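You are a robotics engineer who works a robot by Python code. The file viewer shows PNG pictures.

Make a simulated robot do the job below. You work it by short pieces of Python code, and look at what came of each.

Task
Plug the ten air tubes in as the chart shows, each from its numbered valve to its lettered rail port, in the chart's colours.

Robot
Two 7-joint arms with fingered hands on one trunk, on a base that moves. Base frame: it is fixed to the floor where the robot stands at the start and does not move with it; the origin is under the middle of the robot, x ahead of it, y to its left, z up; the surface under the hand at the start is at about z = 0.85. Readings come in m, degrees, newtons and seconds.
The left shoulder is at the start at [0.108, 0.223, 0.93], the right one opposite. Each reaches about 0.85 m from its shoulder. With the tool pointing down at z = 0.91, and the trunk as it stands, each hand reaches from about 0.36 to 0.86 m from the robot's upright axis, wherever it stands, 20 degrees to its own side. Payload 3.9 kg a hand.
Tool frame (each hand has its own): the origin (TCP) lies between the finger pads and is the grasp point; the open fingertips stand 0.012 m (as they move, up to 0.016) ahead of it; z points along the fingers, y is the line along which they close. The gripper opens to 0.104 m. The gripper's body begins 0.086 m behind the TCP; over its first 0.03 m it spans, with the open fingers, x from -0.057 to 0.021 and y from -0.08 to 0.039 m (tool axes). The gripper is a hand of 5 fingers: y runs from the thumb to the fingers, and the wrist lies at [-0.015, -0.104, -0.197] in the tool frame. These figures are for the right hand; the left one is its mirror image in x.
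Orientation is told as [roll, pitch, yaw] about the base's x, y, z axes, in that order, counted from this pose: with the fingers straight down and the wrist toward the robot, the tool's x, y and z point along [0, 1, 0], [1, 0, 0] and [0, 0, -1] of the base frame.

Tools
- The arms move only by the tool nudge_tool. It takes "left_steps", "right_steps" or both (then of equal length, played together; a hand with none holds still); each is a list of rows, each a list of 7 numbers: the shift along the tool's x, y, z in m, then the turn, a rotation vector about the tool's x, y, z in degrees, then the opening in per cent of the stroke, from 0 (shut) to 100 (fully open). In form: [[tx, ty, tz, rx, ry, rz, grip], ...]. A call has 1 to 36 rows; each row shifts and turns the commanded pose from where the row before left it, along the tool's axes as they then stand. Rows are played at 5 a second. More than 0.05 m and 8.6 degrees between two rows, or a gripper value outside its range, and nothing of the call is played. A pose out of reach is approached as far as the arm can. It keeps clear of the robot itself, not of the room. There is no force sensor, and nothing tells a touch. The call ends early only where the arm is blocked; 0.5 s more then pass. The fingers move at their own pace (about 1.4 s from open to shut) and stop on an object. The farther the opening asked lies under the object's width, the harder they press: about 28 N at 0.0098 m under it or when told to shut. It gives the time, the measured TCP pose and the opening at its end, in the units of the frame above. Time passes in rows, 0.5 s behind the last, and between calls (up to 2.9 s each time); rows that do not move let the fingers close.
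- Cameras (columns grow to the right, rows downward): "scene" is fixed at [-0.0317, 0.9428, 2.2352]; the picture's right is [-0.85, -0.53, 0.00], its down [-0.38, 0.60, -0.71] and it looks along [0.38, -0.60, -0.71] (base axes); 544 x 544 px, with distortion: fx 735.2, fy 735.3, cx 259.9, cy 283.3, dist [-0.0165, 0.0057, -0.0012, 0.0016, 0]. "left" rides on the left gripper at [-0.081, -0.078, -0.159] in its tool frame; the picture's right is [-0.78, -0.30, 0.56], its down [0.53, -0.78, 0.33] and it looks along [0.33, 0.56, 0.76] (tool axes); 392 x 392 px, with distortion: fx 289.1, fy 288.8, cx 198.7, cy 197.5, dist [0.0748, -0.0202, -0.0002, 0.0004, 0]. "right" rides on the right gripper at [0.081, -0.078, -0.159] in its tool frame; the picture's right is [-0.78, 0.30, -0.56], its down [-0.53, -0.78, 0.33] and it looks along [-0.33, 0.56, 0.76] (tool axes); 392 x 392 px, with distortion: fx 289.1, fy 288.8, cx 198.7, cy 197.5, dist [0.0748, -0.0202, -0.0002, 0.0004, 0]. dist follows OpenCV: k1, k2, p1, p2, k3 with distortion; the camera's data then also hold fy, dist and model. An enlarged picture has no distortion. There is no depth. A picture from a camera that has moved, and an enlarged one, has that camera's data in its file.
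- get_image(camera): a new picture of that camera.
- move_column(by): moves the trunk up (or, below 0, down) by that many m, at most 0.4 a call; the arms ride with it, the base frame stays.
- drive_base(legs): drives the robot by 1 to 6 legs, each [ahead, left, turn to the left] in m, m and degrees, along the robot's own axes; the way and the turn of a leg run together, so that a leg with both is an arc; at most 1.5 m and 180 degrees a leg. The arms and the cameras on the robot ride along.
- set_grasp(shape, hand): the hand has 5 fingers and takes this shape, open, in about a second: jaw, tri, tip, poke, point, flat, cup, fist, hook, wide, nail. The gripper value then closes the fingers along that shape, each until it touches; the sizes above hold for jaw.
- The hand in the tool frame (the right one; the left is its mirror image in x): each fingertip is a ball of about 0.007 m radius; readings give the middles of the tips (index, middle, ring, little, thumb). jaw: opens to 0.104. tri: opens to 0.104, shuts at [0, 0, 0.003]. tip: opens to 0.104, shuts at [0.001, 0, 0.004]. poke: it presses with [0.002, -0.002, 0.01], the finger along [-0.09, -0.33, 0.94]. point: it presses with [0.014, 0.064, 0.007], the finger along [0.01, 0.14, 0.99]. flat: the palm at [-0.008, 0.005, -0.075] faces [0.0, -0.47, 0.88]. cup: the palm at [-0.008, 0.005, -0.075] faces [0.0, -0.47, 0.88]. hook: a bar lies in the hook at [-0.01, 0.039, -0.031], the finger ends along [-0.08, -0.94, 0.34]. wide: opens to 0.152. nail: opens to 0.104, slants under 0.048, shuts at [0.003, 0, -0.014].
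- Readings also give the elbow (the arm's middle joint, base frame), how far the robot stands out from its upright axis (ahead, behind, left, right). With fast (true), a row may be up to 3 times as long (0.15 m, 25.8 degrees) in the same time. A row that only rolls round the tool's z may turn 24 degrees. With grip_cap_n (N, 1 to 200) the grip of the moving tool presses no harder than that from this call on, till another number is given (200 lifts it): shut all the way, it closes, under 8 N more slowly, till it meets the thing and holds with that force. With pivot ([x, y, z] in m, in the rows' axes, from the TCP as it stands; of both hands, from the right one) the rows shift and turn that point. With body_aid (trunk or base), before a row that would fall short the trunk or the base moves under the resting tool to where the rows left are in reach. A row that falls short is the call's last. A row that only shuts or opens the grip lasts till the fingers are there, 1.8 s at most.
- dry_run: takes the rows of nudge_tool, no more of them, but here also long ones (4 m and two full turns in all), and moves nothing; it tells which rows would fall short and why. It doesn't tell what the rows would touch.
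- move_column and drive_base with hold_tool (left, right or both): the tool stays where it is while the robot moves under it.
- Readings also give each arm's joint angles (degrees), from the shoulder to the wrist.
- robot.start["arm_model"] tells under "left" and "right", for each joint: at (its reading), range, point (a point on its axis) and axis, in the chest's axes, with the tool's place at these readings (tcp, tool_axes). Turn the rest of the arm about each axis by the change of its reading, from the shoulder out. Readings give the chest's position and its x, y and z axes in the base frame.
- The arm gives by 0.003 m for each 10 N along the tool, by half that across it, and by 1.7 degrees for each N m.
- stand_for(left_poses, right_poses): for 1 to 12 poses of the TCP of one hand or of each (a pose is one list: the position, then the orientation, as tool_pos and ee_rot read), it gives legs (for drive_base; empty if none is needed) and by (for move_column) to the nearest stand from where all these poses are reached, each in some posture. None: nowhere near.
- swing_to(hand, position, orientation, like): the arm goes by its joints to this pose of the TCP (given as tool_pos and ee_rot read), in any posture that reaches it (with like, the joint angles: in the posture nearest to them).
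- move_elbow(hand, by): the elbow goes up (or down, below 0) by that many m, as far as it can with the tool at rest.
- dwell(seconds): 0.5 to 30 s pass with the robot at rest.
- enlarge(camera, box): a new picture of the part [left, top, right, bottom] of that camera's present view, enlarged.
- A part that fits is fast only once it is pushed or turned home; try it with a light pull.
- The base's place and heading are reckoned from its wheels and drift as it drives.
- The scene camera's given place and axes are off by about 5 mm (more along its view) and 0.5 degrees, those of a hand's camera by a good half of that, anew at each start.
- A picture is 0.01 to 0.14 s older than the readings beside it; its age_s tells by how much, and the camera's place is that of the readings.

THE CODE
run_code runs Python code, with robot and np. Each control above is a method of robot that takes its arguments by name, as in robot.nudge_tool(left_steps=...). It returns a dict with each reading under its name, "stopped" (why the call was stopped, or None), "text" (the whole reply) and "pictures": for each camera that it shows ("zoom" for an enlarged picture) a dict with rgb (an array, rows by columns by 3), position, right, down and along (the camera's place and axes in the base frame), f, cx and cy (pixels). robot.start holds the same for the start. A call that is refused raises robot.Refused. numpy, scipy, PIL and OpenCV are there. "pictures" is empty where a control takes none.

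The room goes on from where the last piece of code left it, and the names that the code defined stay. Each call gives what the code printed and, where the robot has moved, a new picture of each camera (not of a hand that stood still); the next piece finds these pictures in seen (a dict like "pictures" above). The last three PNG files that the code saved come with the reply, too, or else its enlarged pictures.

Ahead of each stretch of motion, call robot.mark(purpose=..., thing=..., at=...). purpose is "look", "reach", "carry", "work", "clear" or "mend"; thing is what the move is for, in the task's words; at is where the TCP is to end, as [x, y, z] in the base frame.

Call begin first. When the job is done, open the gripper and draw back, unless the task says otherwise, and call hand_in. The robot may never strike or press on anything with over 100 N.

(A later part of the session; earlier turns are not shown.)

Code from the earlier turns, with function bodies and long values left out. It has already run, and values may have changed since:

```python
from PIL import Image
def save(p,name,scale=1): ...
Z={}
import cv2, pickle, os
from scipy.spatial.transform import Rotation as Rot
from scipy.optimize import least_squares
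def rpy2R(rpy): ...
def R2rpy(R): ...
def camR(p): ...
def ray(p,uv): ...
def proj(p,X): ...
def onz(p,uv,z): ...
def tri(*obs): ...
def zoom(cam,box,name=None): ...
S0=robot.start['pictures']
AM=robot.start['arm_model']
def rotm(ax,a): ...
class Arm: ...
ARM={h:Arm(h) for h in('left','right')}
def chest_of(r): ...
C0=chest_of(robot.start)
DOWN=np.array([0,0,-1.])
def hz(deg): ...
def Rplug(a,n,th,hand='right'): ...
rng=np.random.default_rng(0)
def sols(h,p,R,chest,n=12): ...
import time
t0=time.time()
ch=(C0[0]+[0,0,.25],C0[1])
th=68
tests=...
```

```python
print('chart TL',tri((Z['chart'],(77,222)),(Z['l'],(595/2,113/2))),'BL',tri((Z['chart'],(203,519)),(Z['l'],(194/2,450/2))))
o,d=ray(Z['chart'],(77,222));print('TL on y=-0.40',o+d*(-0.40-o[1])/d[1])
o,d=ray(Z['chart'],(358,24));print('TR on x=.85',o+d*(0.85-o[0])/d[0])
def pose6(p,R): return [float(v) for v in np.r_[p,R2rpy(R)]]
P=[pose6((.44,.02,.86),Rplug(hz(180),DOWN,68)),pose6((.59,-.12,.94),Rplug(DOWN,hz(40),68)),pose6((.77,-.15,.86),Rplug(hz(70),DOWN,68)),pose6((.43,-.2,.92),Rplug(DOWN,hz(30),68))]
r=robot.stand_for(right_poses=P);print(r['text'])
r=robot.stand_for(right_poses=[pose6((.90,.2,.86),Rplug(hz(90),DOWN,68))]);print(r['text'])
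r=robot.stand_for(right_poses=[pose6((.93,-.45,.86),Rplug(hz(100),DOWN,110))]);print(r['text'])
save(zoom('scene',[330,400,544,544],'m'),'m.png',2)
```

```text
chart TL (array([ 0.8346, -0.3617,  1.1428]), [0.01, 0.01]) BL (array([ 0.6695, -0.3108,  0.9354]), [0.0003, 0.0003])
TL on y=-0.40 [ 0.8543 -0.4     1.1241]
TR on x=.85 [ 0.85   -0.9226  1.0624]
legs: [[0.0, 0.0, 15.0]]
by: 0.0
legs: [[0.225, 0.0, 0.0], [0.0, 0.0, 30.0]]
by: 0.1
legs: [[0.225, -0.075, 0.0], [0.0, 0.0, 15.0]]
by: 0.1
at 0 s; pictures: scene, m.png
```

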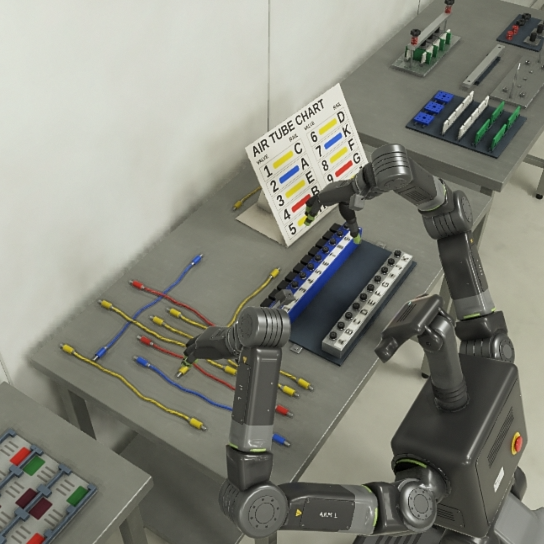

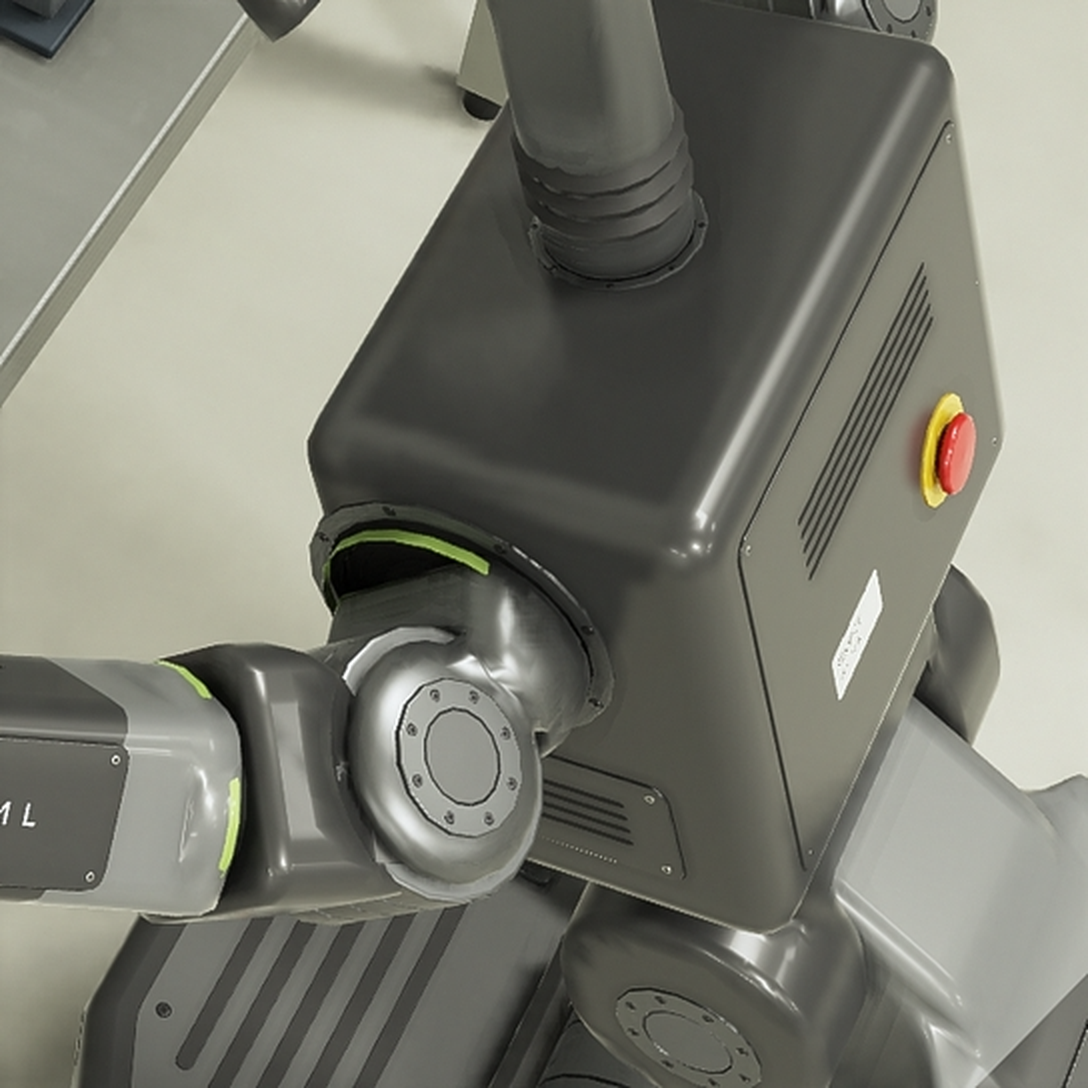

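```python
from scipy.ndimage import map_coordinates, gaussian_filter
from PIL import ImageDraw
def gray(p): return np.asarray(p['rgb']).astype(float).mean(2)
def circ3(C,r,n=48,ax=np.array([0,0,1.])):
    u=np.cross(ax,[1,0,0.] if abs(ax[0])<.9 else [0,1.,0]);u/=np.linalg.norm(u);v=np.cross(ax,u)
    t=np.linspace(0,2*np.pi,n,endpoint=False);return C+r*(np.outer(np.cos(t),u)+np.outer(np.sin(t),v))
def find_ring(p,C,search,r0=0.0046,scales=np.arange(.8,1.25,.04)):
    """C rough 3D centre; returns the ring centre pixel, scale, score"""
    g=gaussian_filter(gray(p),0.7);c=proj(p,C);E=proj(p,circ3(C,r0))-c
    def sc(cx,cy,s):
        cx=np.atleast_1d(cx)[:,None];cy=np.atleast_1d(cy)[:,None]
        f=lambda k:map_coordinates(g,[cy+E[:,1]*s*k,cx+E[:,0]*s*k],order=1,cval=128)
        a=f(1);d=np.minimum(a-f(.72),a-f(1.3));return np.clip(d,-20,60).mean(1)
    st=max(1,np.abs(E).min(0).max()*0+np.linalg.norm(E,axis=1).min()/9)
    gx,gy=np.meshgrid(np.arange(-search,search+.1,st),np.arange(-search,search+.1,st));gx=gx.ravel()+c[0];gy=gy.ravel()+c[1]
    best=(-99,)
    for s in scales:
        v=sc(gx,gy,s);i=v.argmax()
        if v[i]>best[0]:best=(v[i],gx[i],gy[i],s)
    from scipy.optimize import minimize
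    def cost(w):
        a=map_coordinates(g,[w[1]+E[:,1]*w[2]/10,w[0]+E[:,0]*w[2]/10],order=1,cval=0);return -a.mean()
    w0=np.array([best[1],best[2],best[3]*10]);res=minimize(cost,w0,method='Nelder-Mead',options=dict(initial_simplex=np.vstack([w0,w0+np.diag([.5,.5,.2])]),xatol=.02))
    w=res.x;return w[:2],w[2]/10,float(sc(w[0],w[1],w[2]/10)[0]),E*w[2]/10+w[:2]
def zoom_at(cam,base,X,size):
    u,v=proj(base,X);W=base['rgb'].shape[1]
    l=int(np.clip(round(u-size/2),0,W-size));t=int(np.clip(round(v-size/2),0,W-size))
    return zoom(cam,[l,t,l+size,t+size])
def montage(ims,name,cols=4,cell=None):
    ims=[i if isinstance(i,Image.Image) else Image.fromarray(np.asarray(i).astype(np.uint8)) for i in ims]
    if cell: ims=[i.resize((cell,cell),Image.LANCZOS) for i in ims]
    w=max(i.width for i in ims);h=max(i.height for i in ims);cols=min(cols,len(ims));M=Image.new('RGB',(w*cols,h*((len(ims)+cols-1)//cols)))
    for k,i in enumerate(ims):M.paste(i,((k%cols)*w,(k//cols)*h))
    M.save(name)
def overlay(p,pts=(),crop=None,col=(255,0,255)):
    im=Image.fromarray(np.asarray(p['rgb']).astype(np.uint8));d=ImageDraw.Draw(im)
    for q in pts:
        for u,v in np.atleast_2d(q): d.point((round(u),round(v)),fill=col)
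    if crop is not None: (u,v),s=crop;im=im.crop((int(u-s),int(v-s),int(u+s),int(v+s)))
    return im
LET='ABCDEFGHJK'
def meta(p): return {k:v for k,v in p.items() if k!='rgb'}
OBS=[]  # (camera, view id, name, meta, pixel, scale, tool pose)
ims=[]
guessR={'1':(145,367.5-240+240),}
rr={'1':(290,255),'2':(351,292),'3':(408,327),'4':(464,360),'5':(516,394),'6':(566,423),'A':(107,540),'B':(184,576),'C':(257,609),'D':(324,640),'E':(389,670),'G':(508,723),'H':(562,749),'J':(613,773)}
T0=(np.array(robot.start['right_tool_pos']),rpy2R(robot.start['right_ee_rot']))
for n,(u,v) in rr.items():
    X=onz(Z['i'],(u/2,v/2),.92 if n.isdigit() else .90)
    p=zoom_at('right',S0['right'],X,66);uv,s,scv,E=find_ring(p,X,14)
    print(n,X,uv,round(s,3),round(scv,1));ims.append(overlay(p,[E[::3]],(uv,70)))
    if scv>15:OBS.append(('right',0,n,meta(p),uv,s))
ss={'3':(127,234),'4':(153,207),'5':(177,179),'6':(201,151),'7':(225,125),'8':(248,98),'9':(271,72),'A':(249,399),'B':(274,366),'C':(299,335),'D':(323,305),'E':(346,275),'F':(369,246),'G':(391,218),'H':(413,190),'J':(434,163),'K':(455,136)}
for n,uv in ss.items():
    X=onz(Z['block'],uv,.92 if n.isdigit() else .90)
    p=zoom_at('scene',S0['scene'],X,90);uv,s,scv,E=find_ring(p,X,8)
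    print(n,X,uv,round(s,3),round(scv,1));ims.append(overlay(p,[E[::4]],(uv,35)))
    if scv>15:OBS.append(('scene',0,n,meta(p),uv,s))
montage(ims,'o.png',8,140)
```

```text
1 [ 0.6011 -0.1112  0.92  ] [204.2457 190.7827] 0.85 60.0
2 [ 0.6007 -0.1496  0.92  ] [202.5875 192.6735] 0.852 60.0
3 [ 0.6    -0.1876  0.92  ] [205.0945 195.9949] 0.851 60.0
4 [ 0.6    -0.2267  0.92  ] [201.0529 196.0999] 0.854 60.0
5 [ 0.5982 -0.2657  0.92  ] [202.3999 192.6044] 0.853 60.0
6 [ 0.5985 -0.3043  0.92  ] [205.0385 198.0948] 0.857 60.0
A [ 0.4457 -0.1081  0.9   ] [191.8978 195.6408] 0.853 60.0
B [ 0.4445 -0.1462  0.9   ] [195.3497 198.7554] 0.852 60.0
C [ 0.4437 -0.1845  0.9   ] [198.2809 197.7855] 0.853 60.0
D [ 0.4427 -0.222   0.9   ] [203.0788 198.7016] 0.849 60.0
E [ 0.4417 -0.2606  0.9   ] [204.6365 202.5706] 0.852 60.0
G [ 0.4404 -0.3374  0.9   ] [202.1191 292.8065] 0.849 60.0
H [ 0.439  -0.3756  0.9   ] [204.6119 345.3718] 0.857 60.0
J [ 0.4378 -0.4135  0.9   ] [207.2728 395.1099] 0.812 25.5
3 [ 0.5913 -0.2174  0.92  ] [271.0231 271.1843] 0.845 57.6
4 [ 0.589  -0.2549  0.92  ] [270.7972 265.4917] 0.854 59.1
5 [ 0.5886 -0.2934  0.92  ] [275.6287 267.119 ] 0.848 59.4
6 [ 0.5882 -0.3328  0.92  ] [273.0588 269.7904] 0.853 59.4
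7 [ 0.5867 -0.3711  0.92  ] [275.8362 267.8155] 0.852 58.4
8 [ 0.5864 -0.4109  0.92  ] [271.1674 266.8633] 0.855 58.1
9 [ 0.5854 -0.4506  0.92  ] [271.7708 267.0977] 0.857 57.2
A [ 0.4353 -0.1323  0.9   ] [272.7449 267.1174] 0.85 60.0
B [ 0.4348 -0.1717  0.9   ] [272.1347 273.0557] 0.849 60.0
C [ 0.4334 -0.2103  0.9   ] [270.2374 268.453 ] 0.856 60.0
D [ 0.4321 -0.2485  0.9   ] [273.0711 270.7743] 0.847 55.7
E [ 0.4314 -0.2873  0.9   ] [275.2933 268.7655] 0.855 56.2
F [ 0.4302 -0.326   0.9   ] [276.1425 268.3006] 0.852 59.1
G [ 0.4292 -0.3642  0.9   ] [276.0015 268.9938] 0.85 59.2
H [ 0.4281 -0.4033  0.9   ] [274.9404 271.0634] 0.849 59.8
J [ 0.4272 -0.4419  0.9   ] [272.9567 268.0839] 0.858 59.0
K [ 0.4263 -0.4814  0.9   ] [276.1247 266.4903] 0.859 58.6
at 0 s; pictures: o.png
```

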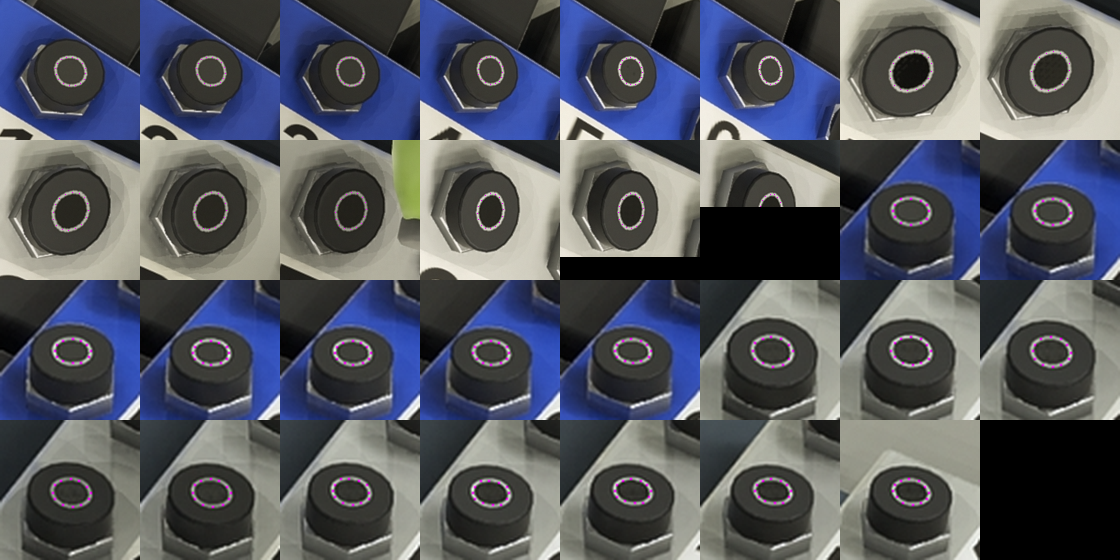

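```python
OBS=[o for o in OBS if not(o[0]=='right' and o[2]=='J')]
LAST=robot.start
def show(r,h='right'):
    print('t',r['t'],'stop',r['stopped'],'|',r[h+'_tool_pos'],r[h+'_ee_rot'],'open',r[h+'_opening'],'q',r[h+'_joint angles'],'elb',r[h+'_elbow'],'chest',r['chest position'])
robot.mark(purpose='reach',thing='first yellow air tube',at=[0.44,0.02,0.86])
r=robot.move_column(by=0.26,hold_tool='both');print(r['text'])
r=robot.set_grasp(shape='tri',hand='right');print(r['text']);LAST=r
```

```text
t: 4.3
left_tool_pos: [0.5111, 0.2394, 1.1033]
left_ee_rot: [-0.1, 0.1, 0.0]
left_opening: 0.1036
left_shape: jaw
left_fingertips: [[-0.0067, 0.0574, 0.0028], [0.011, 0.0586, 0.0036], [0.0277, 0.059, 0.0], [0.0424, 0.0568, -0.0192], [0.0001, -0.0589, 0.002]]
left_joint angles: [96.4, 55.7, -81.7, 108.6, 67.6, -78.9, 53.8]
left_elbow: [0.2172, 0.4807, 1.2397]
right_tool_pos: [0.4856, -0.1459, 1.1822]
right_ee_rot: [0.0, 0.3, -0.1]
right_opening: 0.1032
right_shape: jaw
right_fingertips: [[0.0061, 0.0579, 0.0025], [-0.0116, 0.0589, 0.0039], [-0.0282, 0.0589, 0.0006], [-0.043, 0.0571, -0.0193], [0.0001, -0.0585, 0.0017]]
right_joint angles: [114.7, 42.1, -90.0, 107.6, 78.2, -84.6, 66.0]
right_elbow: [0.2466, -0.4253, 1.3228]
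trunk travel left (down, up): [-0.335, 0.056]
robot x, y, heading: [0.0024, -0.0011, -0.1]
stands out: [0.586, 0.346, 0.553, 0.491]
chest position: [-0.0239, 0.001, 1.2185]
chest axes: [[0.9999, 0.0, -0.0153], [0.0, 1.0, -0.0004], [0.0153, 0.0004, 0.9999]]
t: 5.2
left_tool_pos: [0.511, 0.2396, 1.1038]
left_ee_rot: [-0.1, 0.1, 0.0]
left_opening: 0.1036
left_shape: jaw
left_fingertips: [[-0.0067, 0.0574, 0.0028], [0.011, 0.0586, 0.0036], [0.0277, 0.059, 0.0], [0.0424, 0.0568, -0.0192], [0.0001, -0.0589, 0.002]]
left_joint angles: [96.5, 55.7, -81.6, 108.6, 67.7, -79.0, 53.8]
left_elbow: [0.2172, 0.4807, 1.2397]
right_tool_pos: [0.4855, -0.1461, 1.1826]
right_ee_rot: [0.0, 0.3, -0.1]
right_opening: 0.1021
right_shape: tri
right_fingertips: [[0.0079, 0.0581, 0.0029], [-0.0088, 0.0584, 0.0042], [-0.0251, -0.0068, -0.0514], [-0.0365, -0.0102, -0.0568], [0.0001, -0.0585, 0.0017]]
right_joint angles: [114.8, 42.1, -90.0, 107.6, 78.2, -84.7, 66.0]
right_elbow: [0.2466, -0.4253, 1.3228]
trunk travel left (down, up): [-0.335, 0.056]
robot x, y, heading: [0.0024, -0.0011, -0.1]
stands out: [0.586, 0.347, 0.553, 0.491]
chest position: [-0.024, 0.001, 1.2183]
chest axes: [[0.9999, 0.0, -0.0153], [0.0, 1.0, -0.0004], [0.0153, 0.0004, 0.9999]]
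at 5 s; pictures: scene
```

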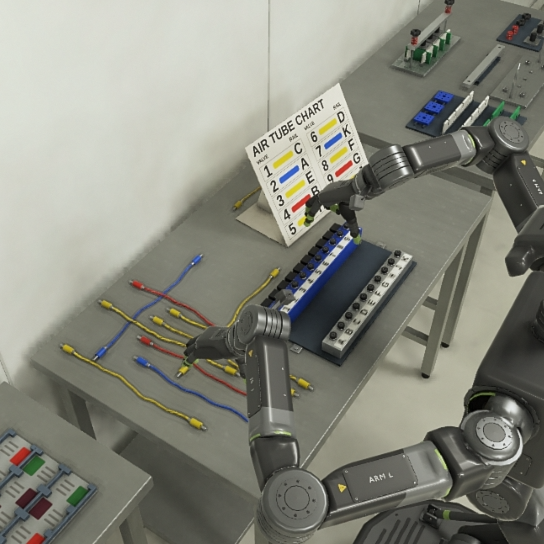

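```python
C1=chest_of(LAST)
def chest_at(dx,dy,yaw=0,C=C1):
    M=rotm([0,0,1],np.radians(yaw));return (M@C[0]+[dx,dy,0],M@C[1])
def bestq(p,R,ch,seeds=None,h='right'):
    A=ARM[h];best=None
    for q0 in seeds or [[90,40,-90,95,60,-60,30],[70,80,-70,100,0,30,0],[40,60,-40,90,0,20,0],[90,20,-90,70,90,-60,0],[95,30,-95,80,40,-55,100]]:
        q,e=A.ik(np.array(p),R,ch,q0,it=40)
        if e<1e-3:
            m=np.minimum(q-A.rng[:,0],A.rng[:,1]-q).min()
            if best is None or m>best[0]:best=(m,q,A.fk(q,ch)[2][3])
    return best
th=70
T={'y4':((.44,.02,.86),hz(180),DOWN),'b2':((.41,.18,.86),hz(180),DOWN),'y1':((.585,.24,.86),hz(180),DOWN),'y2':((.6,.075,.86),hz(180),DOWN),'y5':((.70,.135,.86),hz(85),DOWN),'b1':((.9,-.19,.86),hz(-90),DOWN),'b1L':((.9,.2,.86),hz(90),DOWN),
 'tail':((.76,-.15,.86),hz(70),DOWN),'v1':((.595,-.12,.94),DOWN,hz(45)),'v6':((.59,-.31,.94),DOWN,hz(55)),'v8':((.59,-.39,.94),DOWN,hz(55)),'v10':((.59,-.47,.94),DOWN,hz(40)),'A':((.44,-.12,.92),DOWN,hz(20)),'A45':((.44,-.12,.92),DOWN,hz(45)),'E':((.44,-.27,.92),DOWN,hz(10)),'K':((.43,-.47,.92),DOWN,hz(10))}
print('base      ',*[f'{k:>4}' for k in T])
for dx in(0,.1,.15,.2,.25):
  for dy in(.1,0,-.1):
    out=[bestq(p,Rplug(a,n,th),chest_at(dx,dy)) for p,a,n in T.values()]
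    print(f'{dx:4} {dy:5}',*[f'{round(o[0]) if o else "-":>4}' for o in out])
save(zoom('scene',[250,250,544,544],'m'),'m.png',2)
```

```text
base         y4   b2   y1   y2   y5   b1  b1L tail   v1   v6   v8  v10    A  A45    E    K
   0   0.1   46   34    -    -   13    -    -    -   40    -    -    -   35   54   46   39
   0     0   39   16    -    -    -    -    -    -   55    -    -    -   28   46   33   61
   0  -0.1   23    -    -    -    -    -    -    -   52   22    -    -   28   43   25   45
 0.1   0.1   47   42    -   34   36    -    -   61   55    -    -    -   20   36   34   37
 0.1     0   50   25    -   16   19    -    -   51   56   25    4    3   12   27   19   48
 0.1  -0.1   34    6    -    -    -    -    -   38   53   42   29   35   12   24   10   33
0.15   0.1   36   41   20   44   41    -    -   63   53   10    -    -   14   28   29   34
0.15     0   41   27    -   29   24    -    -   58   44   31   15   17    6   19   15   44
0.15  -0.1   36    8    -    8    4    -    -   45   42   48   35   40    6   16    5   29
 0.2   0.1   26   32   27   51   44    -    -   51   43   16    -    -   10   22   26   31
 0.2     0   31   27    6   36   27    -    -   50   34   35   20   22    -   12   11   41
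 0.2  -0.1   37    9    -   18    9    -    -   50   31   48   39   43    -    9    -   26
0.25   0.1   17   24   31   51   39    -   17   39   34   20    3    -    7   17   25   25
0.25     0   22   26   12   40   29    -    -   38   25   39   24   24    -    7   10   38
0.25  -0.1   34    9    -   23   11    -    -   43   22   39   42   44    -    3    -   24
at 5 s; pictures: m.png
```

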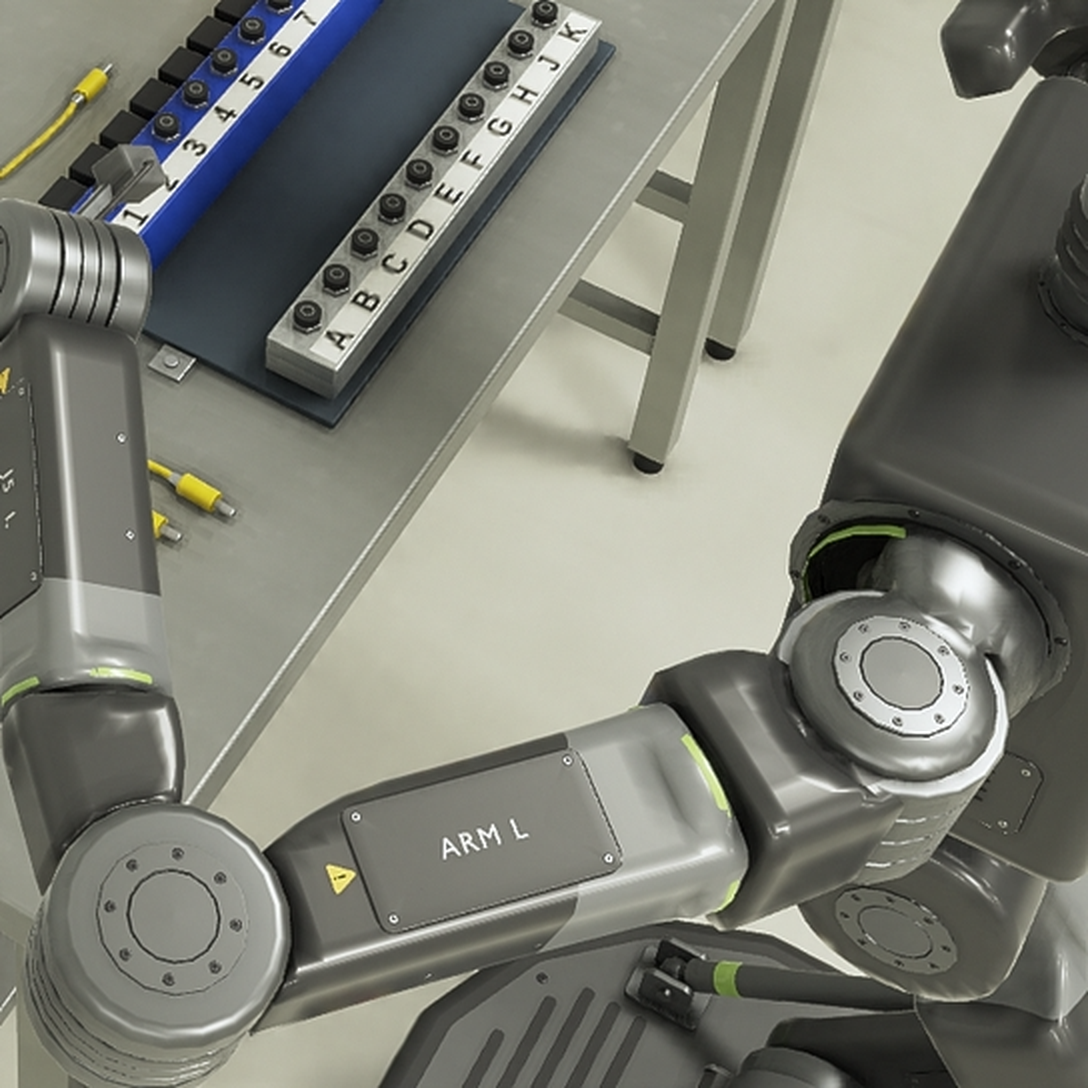

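```python
m=zoom('scene',[250,250,544,544]);
print('leg foot',onz(m,(324,232),0),'leg2',onz(m,(360,175),0))
for z in(.15,.22,.3):print(z,[onz(m,(u/2,v/2),z)[:2] for u,v in[(395,1060),(450,985),(640,930),(780,945)]])
print('edge',[onz(m,(u/2,v/2),.85) for u,v in[(190,795),(770,5)]])
# left arm parking
A=ARM['left']
for q in([10,15,0,100,0,-20,0],[0,12,0,90,0,0,0],[15,14,0,110,0,-30,0],[-10,14,0,100,0,-30,0],[0,12,0,40,0,0,0]):
    x,M,P,_=A.fk(q,C1);print(q,x,R2rpy(M),'elbow',P[3],'wrist',P[5])
print(A.fk(LAST['left_joint angles'],C1)[0])
```

```text
leg foot [ 0.3526 -0.8613  0.    ] leg2 [ 0.348  -1.0458  0.    ]
0.15 [array([ 0.2606, -0.0681]), array([ 0.2515, -0.1505]), array([ 0.1383, -0.2797]), array([ 0.0339, -0.3291])]
0.22 [array([ 0.2508, -0.0341]), array([ 0.242 , -0.1138]), array([ 0.1326, -0.2387]), array([ 0.0317, -0.2864])]
0.3 [array([0.2396, 0.0046]), array([ 0.2312, -0.0718]), array([ 0.1261, -0.1918]), array([ 0.0292, -0.2376])]
edge [array([0.3359, 0.1898, 0.85  ]), array([ 0.3008, -0.6296,  0.85  ])]
[10, 15, 0, 100, 0, -20, 0] [0.5963 0.3045 0.9492] [ 23.5228 -50.1857 -15.9936] elbow [0.0839 0.3085 0.9086] wrist [0.3761 0.3    0.9886]
[0, 12, 0, 90, 0, 0, 0] [0.5512 0.2888 0.8334] [ 19.1665 -50.6787 -15.1839] elbow [0.0291 0.2918 0.897 ] wrist [0.3313 0.296  0.8737]
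[15, 14, 0, 110, 0, -30, 0] [0.5954 0.2857 1.0459] [ 24.3054 -55.2584 -16.8222] elbow [0.1109 0.303  0.9146] wrist [0.3726 0.2825 1.066 ]
[-10, 14, 0, 100, 0, -30, 0] [0.447  0.3068 0.7337] [ 14.7922 -21.3043  -8.1172] elbow [-0.0264  0.3029  0.9016] wrist [0.2756 0.295  0.877 ]
[0, 12, 0, 40, 0, 0, 0] [0.3175 0.3679 0.4638] [12.0167 -2.2211 -0.605 ] elbow [0.0291 0.2918 0.897 ] wrist [0.2052 0.3427 0.6556]
[0.5079 0.2407 1.1061]
at 5 s; pictures: 057_zoom.png
```

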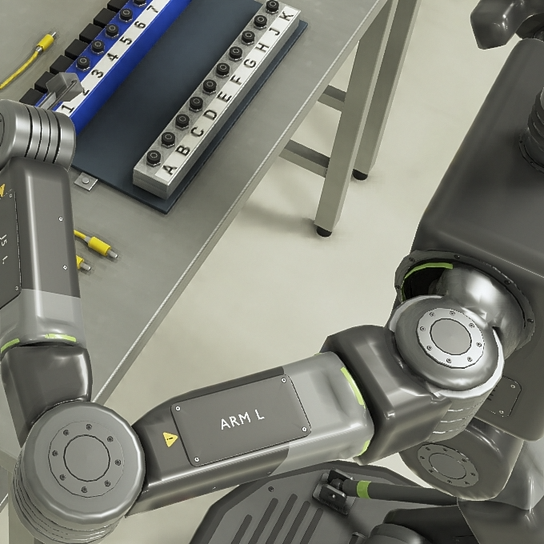

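```python
print('base          ',*[f'{k:>4}' for k in T])
for yaw in(15,30):
 for dx in(0.0,.05,.1):
  for dy in(.06,0,-.08):
    out=[bestq(p,Rplug(a,n,th),chest_at(dx,dy,yaw)) for p,a,n in T.values()]
    print(f'{dx:4} {dy:5} {yaw}',*[f'{round(o[0]) if o else "-":>4}' for o in out])
```

```text
base             y4   b2   y1   y2   y5   b1  b1L tail   v1   v6   v8  v10    A  A45    E    K
 0.0  0.06 15   49   48    -    -   40    -    -   46   55    -    -    -   23   40   34   35
 0.0     0 15   52   38    -    -   27    -    -   46   64   14    -    -   19   35   26   45
 0.0 -0.08 15   49   23    -    -    -    -    -   42   65   32   14   21   18   32   18   40
0.05  0.06 15   46   51    -   41   46    -    -   64   60   10    -    -   16   31   28   34
0.05     0 15   49   41    -   31   36    -    -   65   55   25    3    -   12   26   20   38
0.05 -0.08 15   53   26    -    -   18    -    -   58   52   39   25   30   10   23   12   32
 0.1  0.06 15   35   43   30   48   51    -    -   61   48   19    -    -   10   24   24   31
 0.1     0 15   38   42   10   46   41    -    -   60   43   31   15   15    6   19   15   23
 0.1 -0.08 15   46   28    -   32   26    -    -   59   40   45   31   35    4   15    7   24
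 0.0  0.06 30   45   49   16   42   65    -    -   59   58    -    -    -   18   34   18   12
 0.0     0 30   47   57    -   37   55    -    -   62   56   20    -    -   13   28   16   11
 0.0 -0.08 30   54   45    -    5   40    -    -   65   52   36   20   23   10   23   14   16
0.05  0.06 30   34   39   49   43   59    -    -   59   50   14    -    -   12   26   11   10
0.05     0 30   36   47   31   46   58    -    -   60   45   27    8    5    7   20    9    7
0.05 -0.08 30   43   47    -   48   45    -    -   61   40   42   27   27    4   15    9   11
 0.1  0.06 30   24   31   54   45   47    -    -   48   41   19    -    -    8   20    5    8
 0.1     0 30   27   39   44   49   53    -    -   47   35   31   14    9    3   14    3    5
 0.1 -0.08 30   33   46   23   52   48    -    -   49   30   46   31   29    -    9    6    6
at 5 s; pictures: none, as the robot has not moved
```

```python
from scipy.interpolate import PchipInterpolator
def cur(h='right',r=None):
    r=r or LAST;return np.array(r[h+'_tool_pos']),rpy2R(r[h+'_ee_rot'])
GRIP={'right':100.,'left':100.}
def plan(wps,h='right',start=None,vmax=.045,wmax=8.0,acc=.35,N=None):
    """wps: list of (p,R,grip or None,speed factor at that waypoint). Returns poses per row."""
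    p0,R0_=start or cur(h);P=[p0];Q=[Rot.from_matrix(R0_).as_quat()];G=[GRIP[h]];V=[1.]
    for w in wps:
        w=list(w)+[None]*(4-len(w));P.append(np.array(w[0],float));q=Rot.from_matrix(w[1]).as_quat() if w[1] is not None else Q[-1]
        Q.append(q if q@Q[-1]>=0 else -q);G.append(G[-1] if w[2] is None else w[2]);V.append(w[3] or 1.)
    V[0]=V[1]
    P,Q=np.array(P),np.array(Q)
    def cost(P,Q): return np.maximum(np.maximum(np.linalg.norm(np.diff(P,axis=0),axis=1)/vmax,np.degrees(2*np.arccos(np.clip(np.abs((Q[1:]*Q[:-1]).sum(1)),0,1)))/wmax),1e-6)
    s=np.r_[0,np.cumsum(cost(P,Q))];u=np.unique(np.concatenate([np.linspace(a,b,60) for a,b in zip(s[:-1],s[1:])]))
    Pd=PchipInterpolator(s,P)(u);Qd=PchipInterpolator(s,Q)(u);Qd/=np.linalg.norm(Qd,axis=1)[:,None];Gd=np.interp(u,s,G);Vd=np.interp(u,s,V)
    ds=cost(Pd,Qd);v=Vd.copy();v[0]=min(v[0],.15);v[-1]=min(v[-1],.08)
    for i in range(1,len(v)):v[i]=min(v[i],np.sqrt(v[i-1]**2+2*acc*ds[i-1]))
    for i in range(len(v)-2,-1,-1):v[i]=min(v[i],np.sqrt(v[i+1]**2+2*acc*ds[i]))
    t=np.r_[0,np.cumsum(ds/((v[1:]+v[:-1])/2))];n=max(int(np.ceil(t[-1])),N or 1);tt=np.linspace(0,t[-1],n+1)[1:]
    f=lambda A:np.array([np.interp(tt,t,A[:,k]) for k in range(A.shape[1])]).T
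    return [(p,Rot.from_quat(q).as_matrix(),float(g)) for p,q,g in zip(f(Pd),f(Qd),np.interp(tt,t,Gd))]
def to_rows(poses,h='right',start=None):
    p,R=start or cur(h);rows=[]
    for p1,R1,g in poses:
        rows.append([float(x) for x in np.r_[R.T@(p1-p),np.degrees(Rot.from_matrix(R.T@R1).as_rotvec()),g]]);p,R=p1,R1
    return rows
def play(h='right',rows=None,other=None,**kw):
    global LAST
    o='left' if h=='right' else 'right'
    for i in range(0,len(rows),36):
        a={h+'_steps':rows[i:i+36]}
        if other: a[o+'_steps']=other[i:i+36]
        LAST=robot.nudge_tool(**a,**kw);GRIP[h]=rows[i:i+36][-1][6]
        if other:GRIP[o]=other[i:i+36][-1][6]
        if LAST['stopped']:break
    show(LAST,h);return LAST
def go(wps,h='right',check=True,dry=False,pk={},**kw):
    rows=to_rows(plan(wps,h,**pk),h)
    if check or dry:
        d=robot.dry_run(**{h+'_steps':rows[:36]})
        if dry: print(len(rows),'rows;',d['text']);return d
        if not dry_ok(d): print('NOT PLAYED',len(rows),d['text']);return None
    return play(h,rows,**kw)
robot.mark(purpose='reach',thing='first yellow air tube',at=[0.44,0.02,0.86])
LAST=robot.drive_base(legs=[[0.073,0.03,18]]);print(LAST['text'])
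d=robot.dry_run(right_steps=[[0,0,.01,0,0,0,100]]);print(d)
```

```text
t: 7.2
left_tool_pos: [0.4752, 0.4275, 1.1047]
left_ee_rot: [-0.2, 0.1, 18.0]
left_opening: 0.1036
left_shape: jaw
left_fingertips: [[-0.0067, 0.0574, 0.0028], [0.011, 0.0586, 0.0036], [0.0277, 0.059, 0.0], [0.0424, 0.0568, -0.0192], [0.0001, -0.0589, 0.002]]
left_joint angles: [96.5, 55.7, -81.6, 108.6, 67.7, -79.0, 53.8]
left_elbow: [0.117, 0.5629, 1.2434]
right_tool_pos: [0.5714, 0.0516, 1.1821]
right_ee_rot: [0.0, 0.1, 18.0]
right_opening: 0.1021
right_shape: tri
right_fingertips: [[0.0079, 0.0581, 0.0029], [-0.0088, 0.0584, 0.0042], [-0.0245, -0.0071, -0.0558], [-0.0358, -0.0076, -0.0626], [0.0006, -0.0609, 0.0029]]
right_joint angles: [114.8, 42.1, -90.0, 107.6, 78.2, -84.7, 66.0]
right_elbow: [0.4345, -0.2899, 1.3209]
trunk travel left (down, up): [-0.332, 0.059]
robot x, y, heading: [0.0651, 0.0421, 18.0]
stands out: [0.586, 0.346, 0.553, 0.49]
chest position: [0.042, 0.0336, 1.2178]
chest axes: [[0.951, 0.3088, -0.0153], [-0.3088, 0.9511, -0.0005], [0.0144, 0.0052, 0.9999]]
{'stopped': None, 'text': 'every row is in reach\nright fingertips at the last pose, as now bent (base frame): [[0.624, 0.077, 1.17], [0.63, 0.061, 1.169], [0.572, 0.025, 1.229], [0.575, 0.014, 1.235], [0.514, 0.033, 1.171]]', 'every row is in reach': '', 'right fingertips at the last pose, as now bent (base frame)': [[0.624, 0.077, 1.17], [0.63, 0.061, 1.169], [0.572, 0.025, 1.229], [0.575, 0.014, 1.235], [0.514, 0.033, 1.171]], 'pictures': {}}
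at 7 s; pictures: scene, right, left
```

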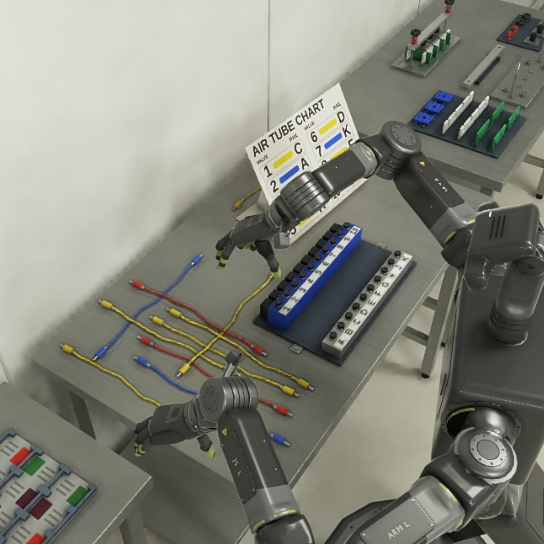

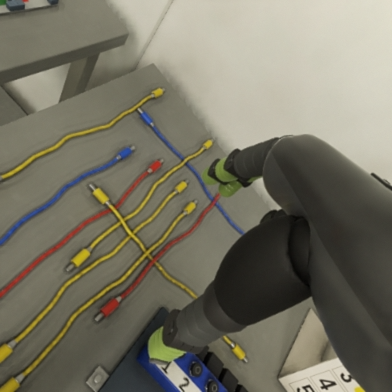

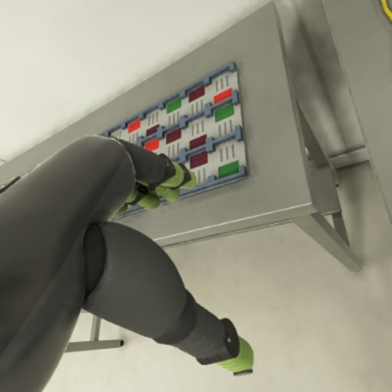

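```python
from scipy.spatial import ConvexHull
def dry_ok(d): return d['text'].startswith('every row is in reach')
def chroma(p,col):
    I=np.asarray(p['rgb']).astype(float);R,G,B=I[...,0],I[...,1],I[...,2];S=I.sum(2)+30
    if col=='y': return np.minimum((np.minimum(R,G)-B)/S,0.15+3*(R-0.9*G)/S)
    if col=='r': return (R-np.maximum(G,B))/S
    if col=='b': return (B-np.maximum(R,G*.9))/S
def unit(v): v=np.array(v,float);return v/np.linalg.norm(v)
def hull(p,C,a,r,s0,s1,r1=None):
    pts=proj(p,np.r_[circ3(C+a*s0,r,40,a),circ3(C+a*s1,r1 or r,40,a)]);H=ConvexHull(pts);return pts[H.vertices],H.equations
def contour_pts(V,step):
    W=np.r_[V,V[:1]];s=np.r_[0,np.cumsum(np.linalg.norm(np.diff(W,axis=0),axis=1))];t=np.arange(0,s[-1],step)
    X=np.c_[np.interp(t,s,W[:,0]),np.interp(t,s,W[:,1])];i=np.clip(np.searchsorted(s,t,'right')-1,0,len(V)-1);d=W[i+1]-W[i];N=np.c_[d[:,1],-d[:,0]];N/=np.linalg.norm(N,axis=1)[:,None]+1e-12
    if (N*(X-V.mean(0))).sum()<0:N=-N
    return X,N
def edges(p,m,V,band,thr=0.08):
    X,N=contour_pts(V,max(1.5,np.ptp(V,axis=0).max()/50));t=np.arange(-band-3,band+3.01,.25)
    U=X[:,None,:]+t[None,:,None]*N[:,None,:];a=map_coordinates(m,[U[...,1],U[...,0]],order=1,cval=np.nan);d=a[:,:-12]-a[:,12:];tt=t[6:-6]
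    ok=~np.isnan(d).any(1);d=np.nan_to_num(d);i=(d*np.exp(-.5*(tt/band/1.2)**2)).argmax(1);k=np.arange(len(X));ok&=(d[k,i]>thr)&(i>0)&(i<len(tt)-1)
    w=np.clip(d-0.6*d[k,i][:,None],0,None)*(np.abs(tt[None]-tt[i][:,None])<2.5);tc=(w*tt).sum(1)/(w.sum(1)+1e-9)
    return (X+tc[:,None]*N)[ok]
DIM=dict(Rs=.008,Ls=.03,Rp=.003,Lp=.016)
def sd(eq,E): return (E@eq[:,:2].T+eq[:,2]).max(1)
def blob_init(p,col,C,a):
    m=chroma(p,col);c=proj(p,C);rp=DIM['Rs']*p['f']/((C-p['position'])@p['along']);k=int(rp*1.15)|1
    b=cv2.morphologyEx((m>.14).astype(np.uint8),cv2.MORPH_OPEN,cv2.getStructuringElement(cv2.MORPH_ELLIPSE,(k,k)))
    n,lab,st,cen=cv2.connectedComponentsWithStats(b)
    if n<2:return C
    i=1+np.linalg.norm(cen[1:]-c,axis=1).argmin();return onz(p,cen[i],C[2])
def fit_flat(p,col,C,az,dims=False,init=True):
    """sleeve lying at height C[2]; free: x,y,azimuth (and size)"""
    C=np.array(C,float)
    if init:C=blob_init(p,col,C,hz(az))
    m=gaussian_filter(chroma(p,col),.6);rp=DIM['Rs']*p['f']/((C-p['position'])@p['along'])
    w=np.array([C[0]*1e3,C[1]*1e3,az]+([DIM['Rs']*1e3,DIM['Ls']*1e3] if dims else []))
    def H(w):
        R,L=(w[3]/1e3,w[4]/1e3) if dims else (DIM['Rs'],DIM['Ls']);return hull(p,np.array([w[0]/1e3,w[1]/1e3,C[2]]),hz(w[2]),R,-L/2,L/2)
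    for b in(.6,.4,.25,.12,.1):
        E=edges(p,m,H(w)[0],max(2.,b*rp));res=least_squares(lambda w:sd(H(w)[1],E),w,loss='cauchy',f_scale=max(.5,b*rp/5),diff_step=1e-5,x_scale=1.);w=res.x
    return np.array([w[0]/1e3,w[1]/1e3,C[2]]),w[2:],float(np.median(np.abs(res.fun))),len(E),contour_pts(H(w)[0],4)[0]
def pic(cam): return robot.get_image(camera=cam)['pictures'][cam]
pR=pic('right');pS=pic('scene')
PL={'y1a':('y',(157,94),(66,349),0),'b1a':('b',(146,118),(101,353),90),'b2a':('b',(125,154),(143,361),0),'r2a':('r',(155,167),(146,340),0),'y2a':('y',(206,146),(106,304),0),'y3a':('y',(180,188),(158,321),0),'y4a':('y',(190,208),(175,313),0),'y5a':('y',(100,195),(184,369),90),'y2b':('y',(80,258),(230,370),180),'r1b':('r',(109,308),(258,349),180),'y5b':('y',(239,353),(276,273),-90)}
POB=[];ims=[]
for n,(col,ur,us,az) in PL.items():
    out=[]
    for cam,base,uv,sz in(('right',pR,ur,66),('scene',pS,us,90)):
        X=onz(base,uv,.858);p=zoom_at(cam,base,X,sz);C,w,e,ne,ct=fit_flat(p,col,X,az,dims=True)
        ims.append(overlay(p,[ct],(proj(p,C),90)));POB.append((cam,1,n,meta(p),proj(p,C)));out+= [C[:2],w.round(2),round(e,2)]
    print(n,*out)
montage(ims,'o.png',6,180)
```

```text
y1a [0.9797 0.2476] [-0.55  6.75 25.08] 0.09 [0.9735 0.2174] [-1.34  6.81 25.22] 0.09
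b1a [0.9059 0.2137] [90.62 -6.85 24.91] 0.05 [0.8995 0.1838] [90.01 -6.82 25.62] 0.04
b2a [0.8032 0.1797] [-0.7   6.92 25.  ] 0.15 [0.7962 0.1517] [-1.56 -6.86 25.47] 0.09
r2a [0.837  0.1242] [ 0.94  6.78 25.01] 0.09 [0.8296 0.0952] [ 0.11 -6.73 25.44] 0.06
y2a [0.9997 0.0848] [-0.68  6.76 24.77] 0.13 [0.992  0.0531] [-0.63 -6.83 25.15] 0.12
y3a [0.8525 0.0566] [-0.99  6.82 25.  ] 0.09 [0.8444 0.0268] [-1.96  6.77 25.68] 0.08
y4a [0.8336 0.0118] [-1.31  6.82 25.06] 0.1 [ 0.8254 -0.0181] [-2.13  6.75 25.53] 0.07
y5a [0.7062 0.1434] [89.99  6.78 25.86] 0.13 [0.6987 0.1157] [89.45  6.77 25.79] 0.07
y2b [0.6112 0.0869] [181.96   6.86  25.42] 0.08 [0.699  0.1092] [168.82   8.82   6.88] 0.46
r1b [ 0.5907 -0.0004] [173.31   6.84  25.41] 0.07 [ 0.5815 -0.0271] [172.91   6.76  25.41] 0.08
y5b [ 0.6974 -0.2441] [-91.02   6.74  25.22] 0.09 [ 0.6876 -0.3805] [-89.04   7.3  222.98] 0.12
at 7 s; pictures: o.png
```

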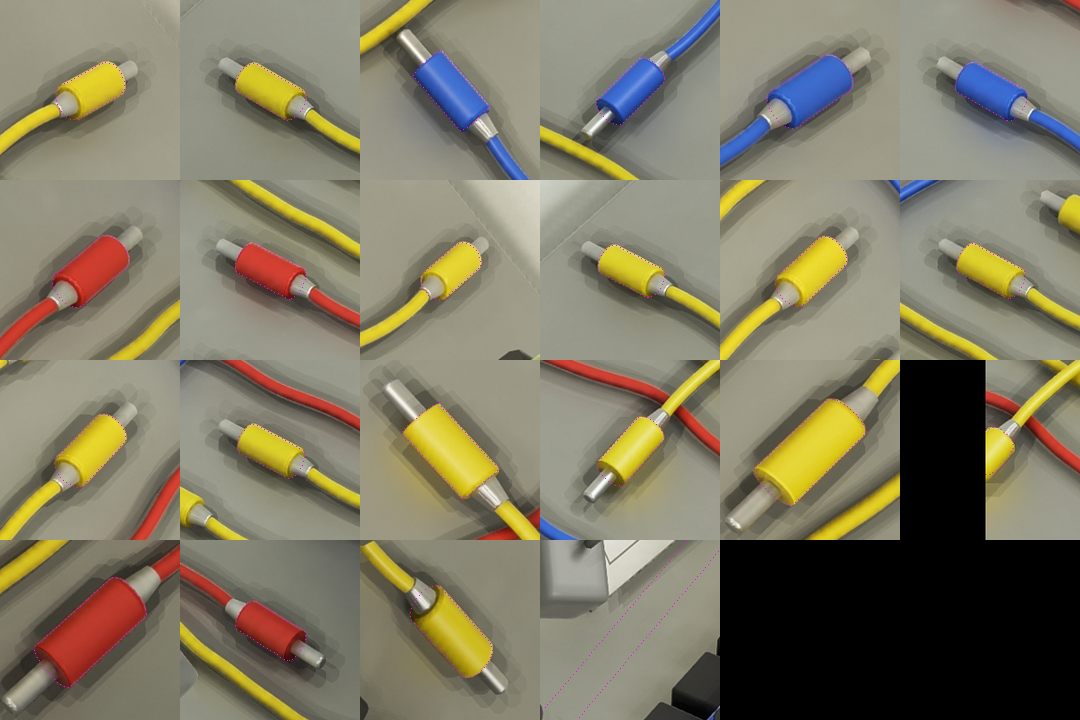

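```python
POB=[o for o in POB if not(o[0]=='scene' and o[2] in('y2b','y5b'))]
DIM.update(Rs=.0068,Ls=.0253)
# more ring views while standing here
def ring_obs(cam,base,vid,names,guess,size,search,ims=None,thr=35):
    out={}
    for n in names:
        X=guess(n);u,v=proj(base,X);W=base['rgb'].shape[1]
        if not(8<u<W-8 and 8<v<W-8) or (X-base['position'])@base['along']<.05: continue
        p=zoom_at(cam,base,X,size);uv,s,scv,E=find_ring(p,X,search,r0=.0039,scales=np.arange(.92,1.09,.04))
        if ims is not None: ims.append(overlay(p,[E[::3]],(uv,60)))
        if scv>thr: OBS.append((cam,vid,n,meta(p),uv,s));out[n]=(uv-proj(p,X)).round(1).tolist(),round(s,3)
    return out
ims=[]
print(ring_obs('right',pR,1,['1','2','3'],lambda n:np.array([.6005,-.108-.0385*(int(n)-1),.92]),66,30,ims))
print(ring_obs('scene',pS,1,['1','2','10'],lambda n:np.array([.593-.001*(int(n)-1),-.139-.039*(int(n)-1),.92]),90,10,ims))
for n,uv,az in(('y4b',(305,385),180),('y3b',(290,392),180)):
    X=onz(pS,uv,.858);p=zoom_at('scene',pS,X,90);C,w,e,ne,ct=fit_flat(p,'y',X,az);ims.append(overlay(p,[ct],(proj(p,C),60)));POB.append(('scene',1,n,meta(p),proj(p,C)));print(n,C,w,e)
    if n=='y4b':Cy,azy=C+[.009,.026,0],w[0]+.7
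montage(ims,'o.png',8,120)
TH=72
def Rpick(az,th=None,roll=5):
    return rotm(hz(az),np.radians(roll))@Rplug(hz(az),DOWN,th or TH)
Rg=Rpick(azy);print('y_tool',Rg[:,1])
hov=Cy-.025*hz(azy)+[0,0,.075]
pr=plan([(hov+[0.02,0,.09],Rot.from_rotvec(Rot.from_matrix(cur()[1]@Rg.T).as_rotvec()*.15).as_matrix()@Rg,40),(hov,Rg,26)])
pl=plan([((.2,.62,1.02),rpy2R([0,0,50]),100)],'left',N=len(pr))
print(len(pr),len(pl));rr_,rl_=to_rows(pr),to_rows(pl,'left')
print(robot.dry_run(right_steps=rr_,left_steps=rl_)['text'])
```

```text
{'2': ([13.3, 3.4], np.float64(1.003))}
{'1': ([0.9, -3.7], np.float64(0.998)), '2': ([0.6, -3.3], np.float64(1.007)), '10': ([-0.6, -2.1], np.float64(1.001))}
y4b [0.4372 0.0031 0.858 ] [174.33] 0.13934269031346957
y3b [0.4563 0.0391 0.858 ] [178.1677] 0.16493502380512837
y_tool [ 0.0863  0.9924 -0.0872]
12 12
every row is in reach
left fingertips at the last pose, as now bent (base frame): [[0.242, 0.659, 1.018], [0.23, 0.671, 1.017], [0.217, 0.683, 1.021], [0.204, 0.69, 1.04], [0.162, 0.574, 1.019]]
right fingertips at the last pose, as now bent (base frame): [[0.467, 0.085, 0.929], [0.483, 0.084, 0.923], [0.511, 0.02, 0.98], [0.523, 0.018, 0.983], [0.465, -0.033, 0.938]]
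at 7 s; pictures: scene, o.png
```

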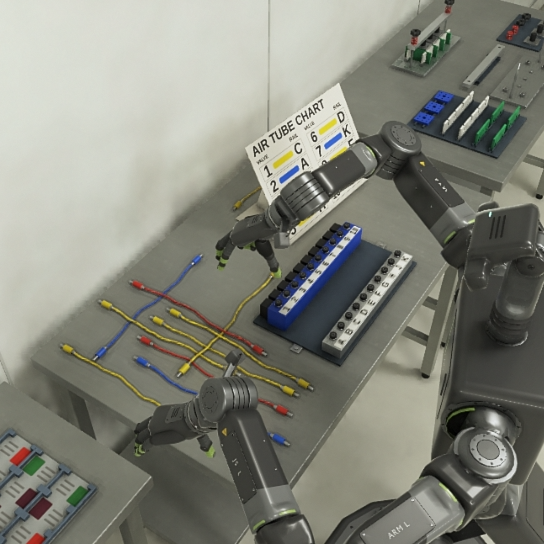

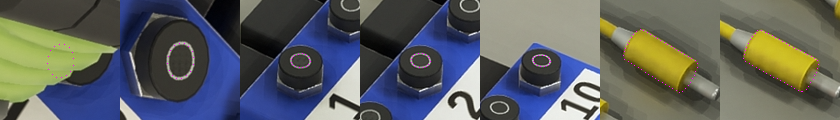

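```python
def Rpick(az,th=None,roll=5):
    return rotm(hz(az),np.radians(-roll))@Rplug(hz(az),DOWN,th or TH)
Rg=Rpick(azy);print('y_tool',Rg[:,1])
pr=plan([(hov+[0.02,0,.09],Rot.from_rotvec(Rot.from_matrix(cur()[1]@Rg.T).as_rotvec()*.15).as_matrix()@Rg,40),(hov,Rg,26)],N=14)
pl=plan([((.2,.62,1.02),rpy2R([0,0,50]),100)],'left',N=len(pr))
robot.mark(purpose='reach',thing='yellow air tube for valve 1',at=[float(v) for v in Cy])
r=play('right',to_rows(pr),to_rows(pl,'left'));print(hov,R2rpy(Rg),r['right_fingertips'],r['left_elbow'],r['left_joint angles'])
```

```text
y_tool [0.0863 0.9924 0.0872]
t 11.1 stop None | [0.4693, 0.0276, 0.9336] [18.1, -5.2, 84.9] open 0.0261 q [73.1, 58.5, -87.4, 106.8, 113.5, -48.3, -29.1] elb [0.4015, -0.3653, 1.1607] chest [0.0394, 0.0331, 1.2162]
[0.4711 0.0269 0.933 ] [18.   -5.   85.03] [[0.0084, 0.0206, 0.0045], [-0.0088, 0.0202, 0.0039], [-0.0244, -0.0063, -0.0551], [-0.0358, -0.0076, -0.0626], [0.0005, -0.021, 0.003]] [-0.1816, 0.5267, 1.2212] [88.0, 111.0, -87.4, 128.5, 60.7, -66.3, 55.9]
at 11 s; pictures: scene, right, left
```

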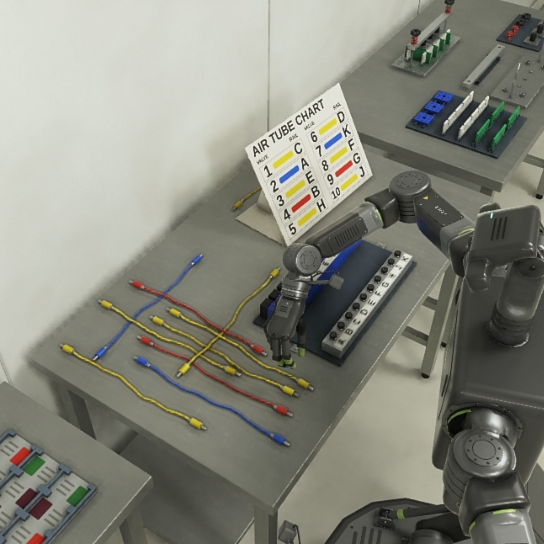

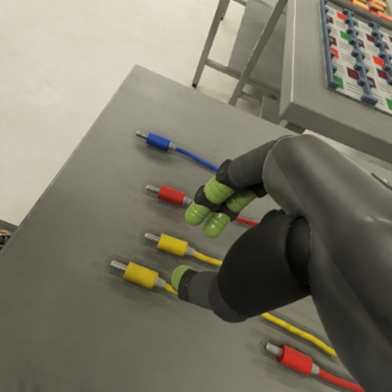

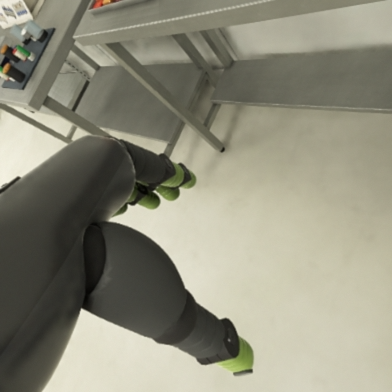

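```python
pR=pic('right');pS=pic('scene');ims=[]
print(pR['position'],LAST['pictures']['right']['position'])
for n,col,ur,us in(('y4b','y',(141,275),(305,385)),('y3b','y',(172,244),(290,392)),('r2b','r',(171,196),(284,412)),('b2b','b',(158,141),(280,440)),('r1b','r',(296,360),None)):
    out=[]
    for cam,base,uv,sz in(('right',pR,ur,80),('scene',pS,us,90)):
        if uv is None or (cam=='scene' and n[0]=='y'):continue
        X=onz(base,uv,.858);p=zoom_at(cam,base,X,sz);C,w,e,ne,ct=fit_flat(p,col,X,178,dims=True)
        ims.append(overlay(p,[ct]));POB.append((cam,2,n,meta(p),proj(p,C)));out+= [C[:2],w.round(2),round(e,2)]
        if cam=='right':Z[n]=p
    print(n,*out)
montage(ims,'o.png',4,300)
save(zoom('scene',[235,75,385,255]),'chart.png')
```

```text
Traceback (most recent call last):
  File "code17", line 3, in <module>
    print(pR['position'],LAST['pictures']['right']['position'])
                         ~~~~~~~~~~~~~~~~^^^^^^^^^
KeyError: 'right'
at 11 s; pictures: none, as the robot has not moved
```

```python
print(pR['position'],seen['right']['position'],LAST['pictures'].keys())
r=robot.get_image(camera='right');print(r['text'])
for n,col,ur,us in(('y4b','y',(141,275),(305,385)),('y3b','y',(172,244),(290,392)),('r2b','r',(171,196),(284,412)),('b2b','b',(158,141),(280,440)),('r1b','r',(296,360),None)):
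    out=[]
    for cam,base,uv,sz in(('right',pR,ur,80),('scene',pS,us,90)):
        if uv is None or (cam=='scene' and n[0]=='y'):continue
        X=onz(base,uv,.858);p=zoom_at(cam,base,X,sz);C,w,e,ne,ct=fit_flat(p,col,X,178,dims=True)
        ims.append(overlay(p,[ct]));POB.append((cam,2,n,meta(p),proj(p,C)));out+= [C[:2],w.round(2),round(e,2)]
        if cam=='right':Z[n]=p
    print(n,*out)
montage(ims,'o.png',4,300)
save(zoom('scene',[235,75,385,255]),'chart.png')
```

```text
[ 0.4341 -0.0635  1.1015] [ 0.4341 -0.0635  1.1015] dict_keys([])
taken
y4b [0.4451 0.0302] [175.26   6.92  26.15] 0.28
y3b [0.464  0.0664] [179.13   6.81  25.64] 0.18
r2b [0.4485 0.1214] [180.93   6.66  25.89] 0.13 [0.4412 0.0943] [180.13   6.8   25.53] 0.08
b2b [0.4148 0.1899] [179.22   6.69  25.98] 0.12 [0.4083 0.1633] [178.27   6.91  25.6 ] 0.07
r1b [0.59   0.0021] [172.79   6.91  25.19] 0.12
at 11 s; pictures: o.png, chart.png
```

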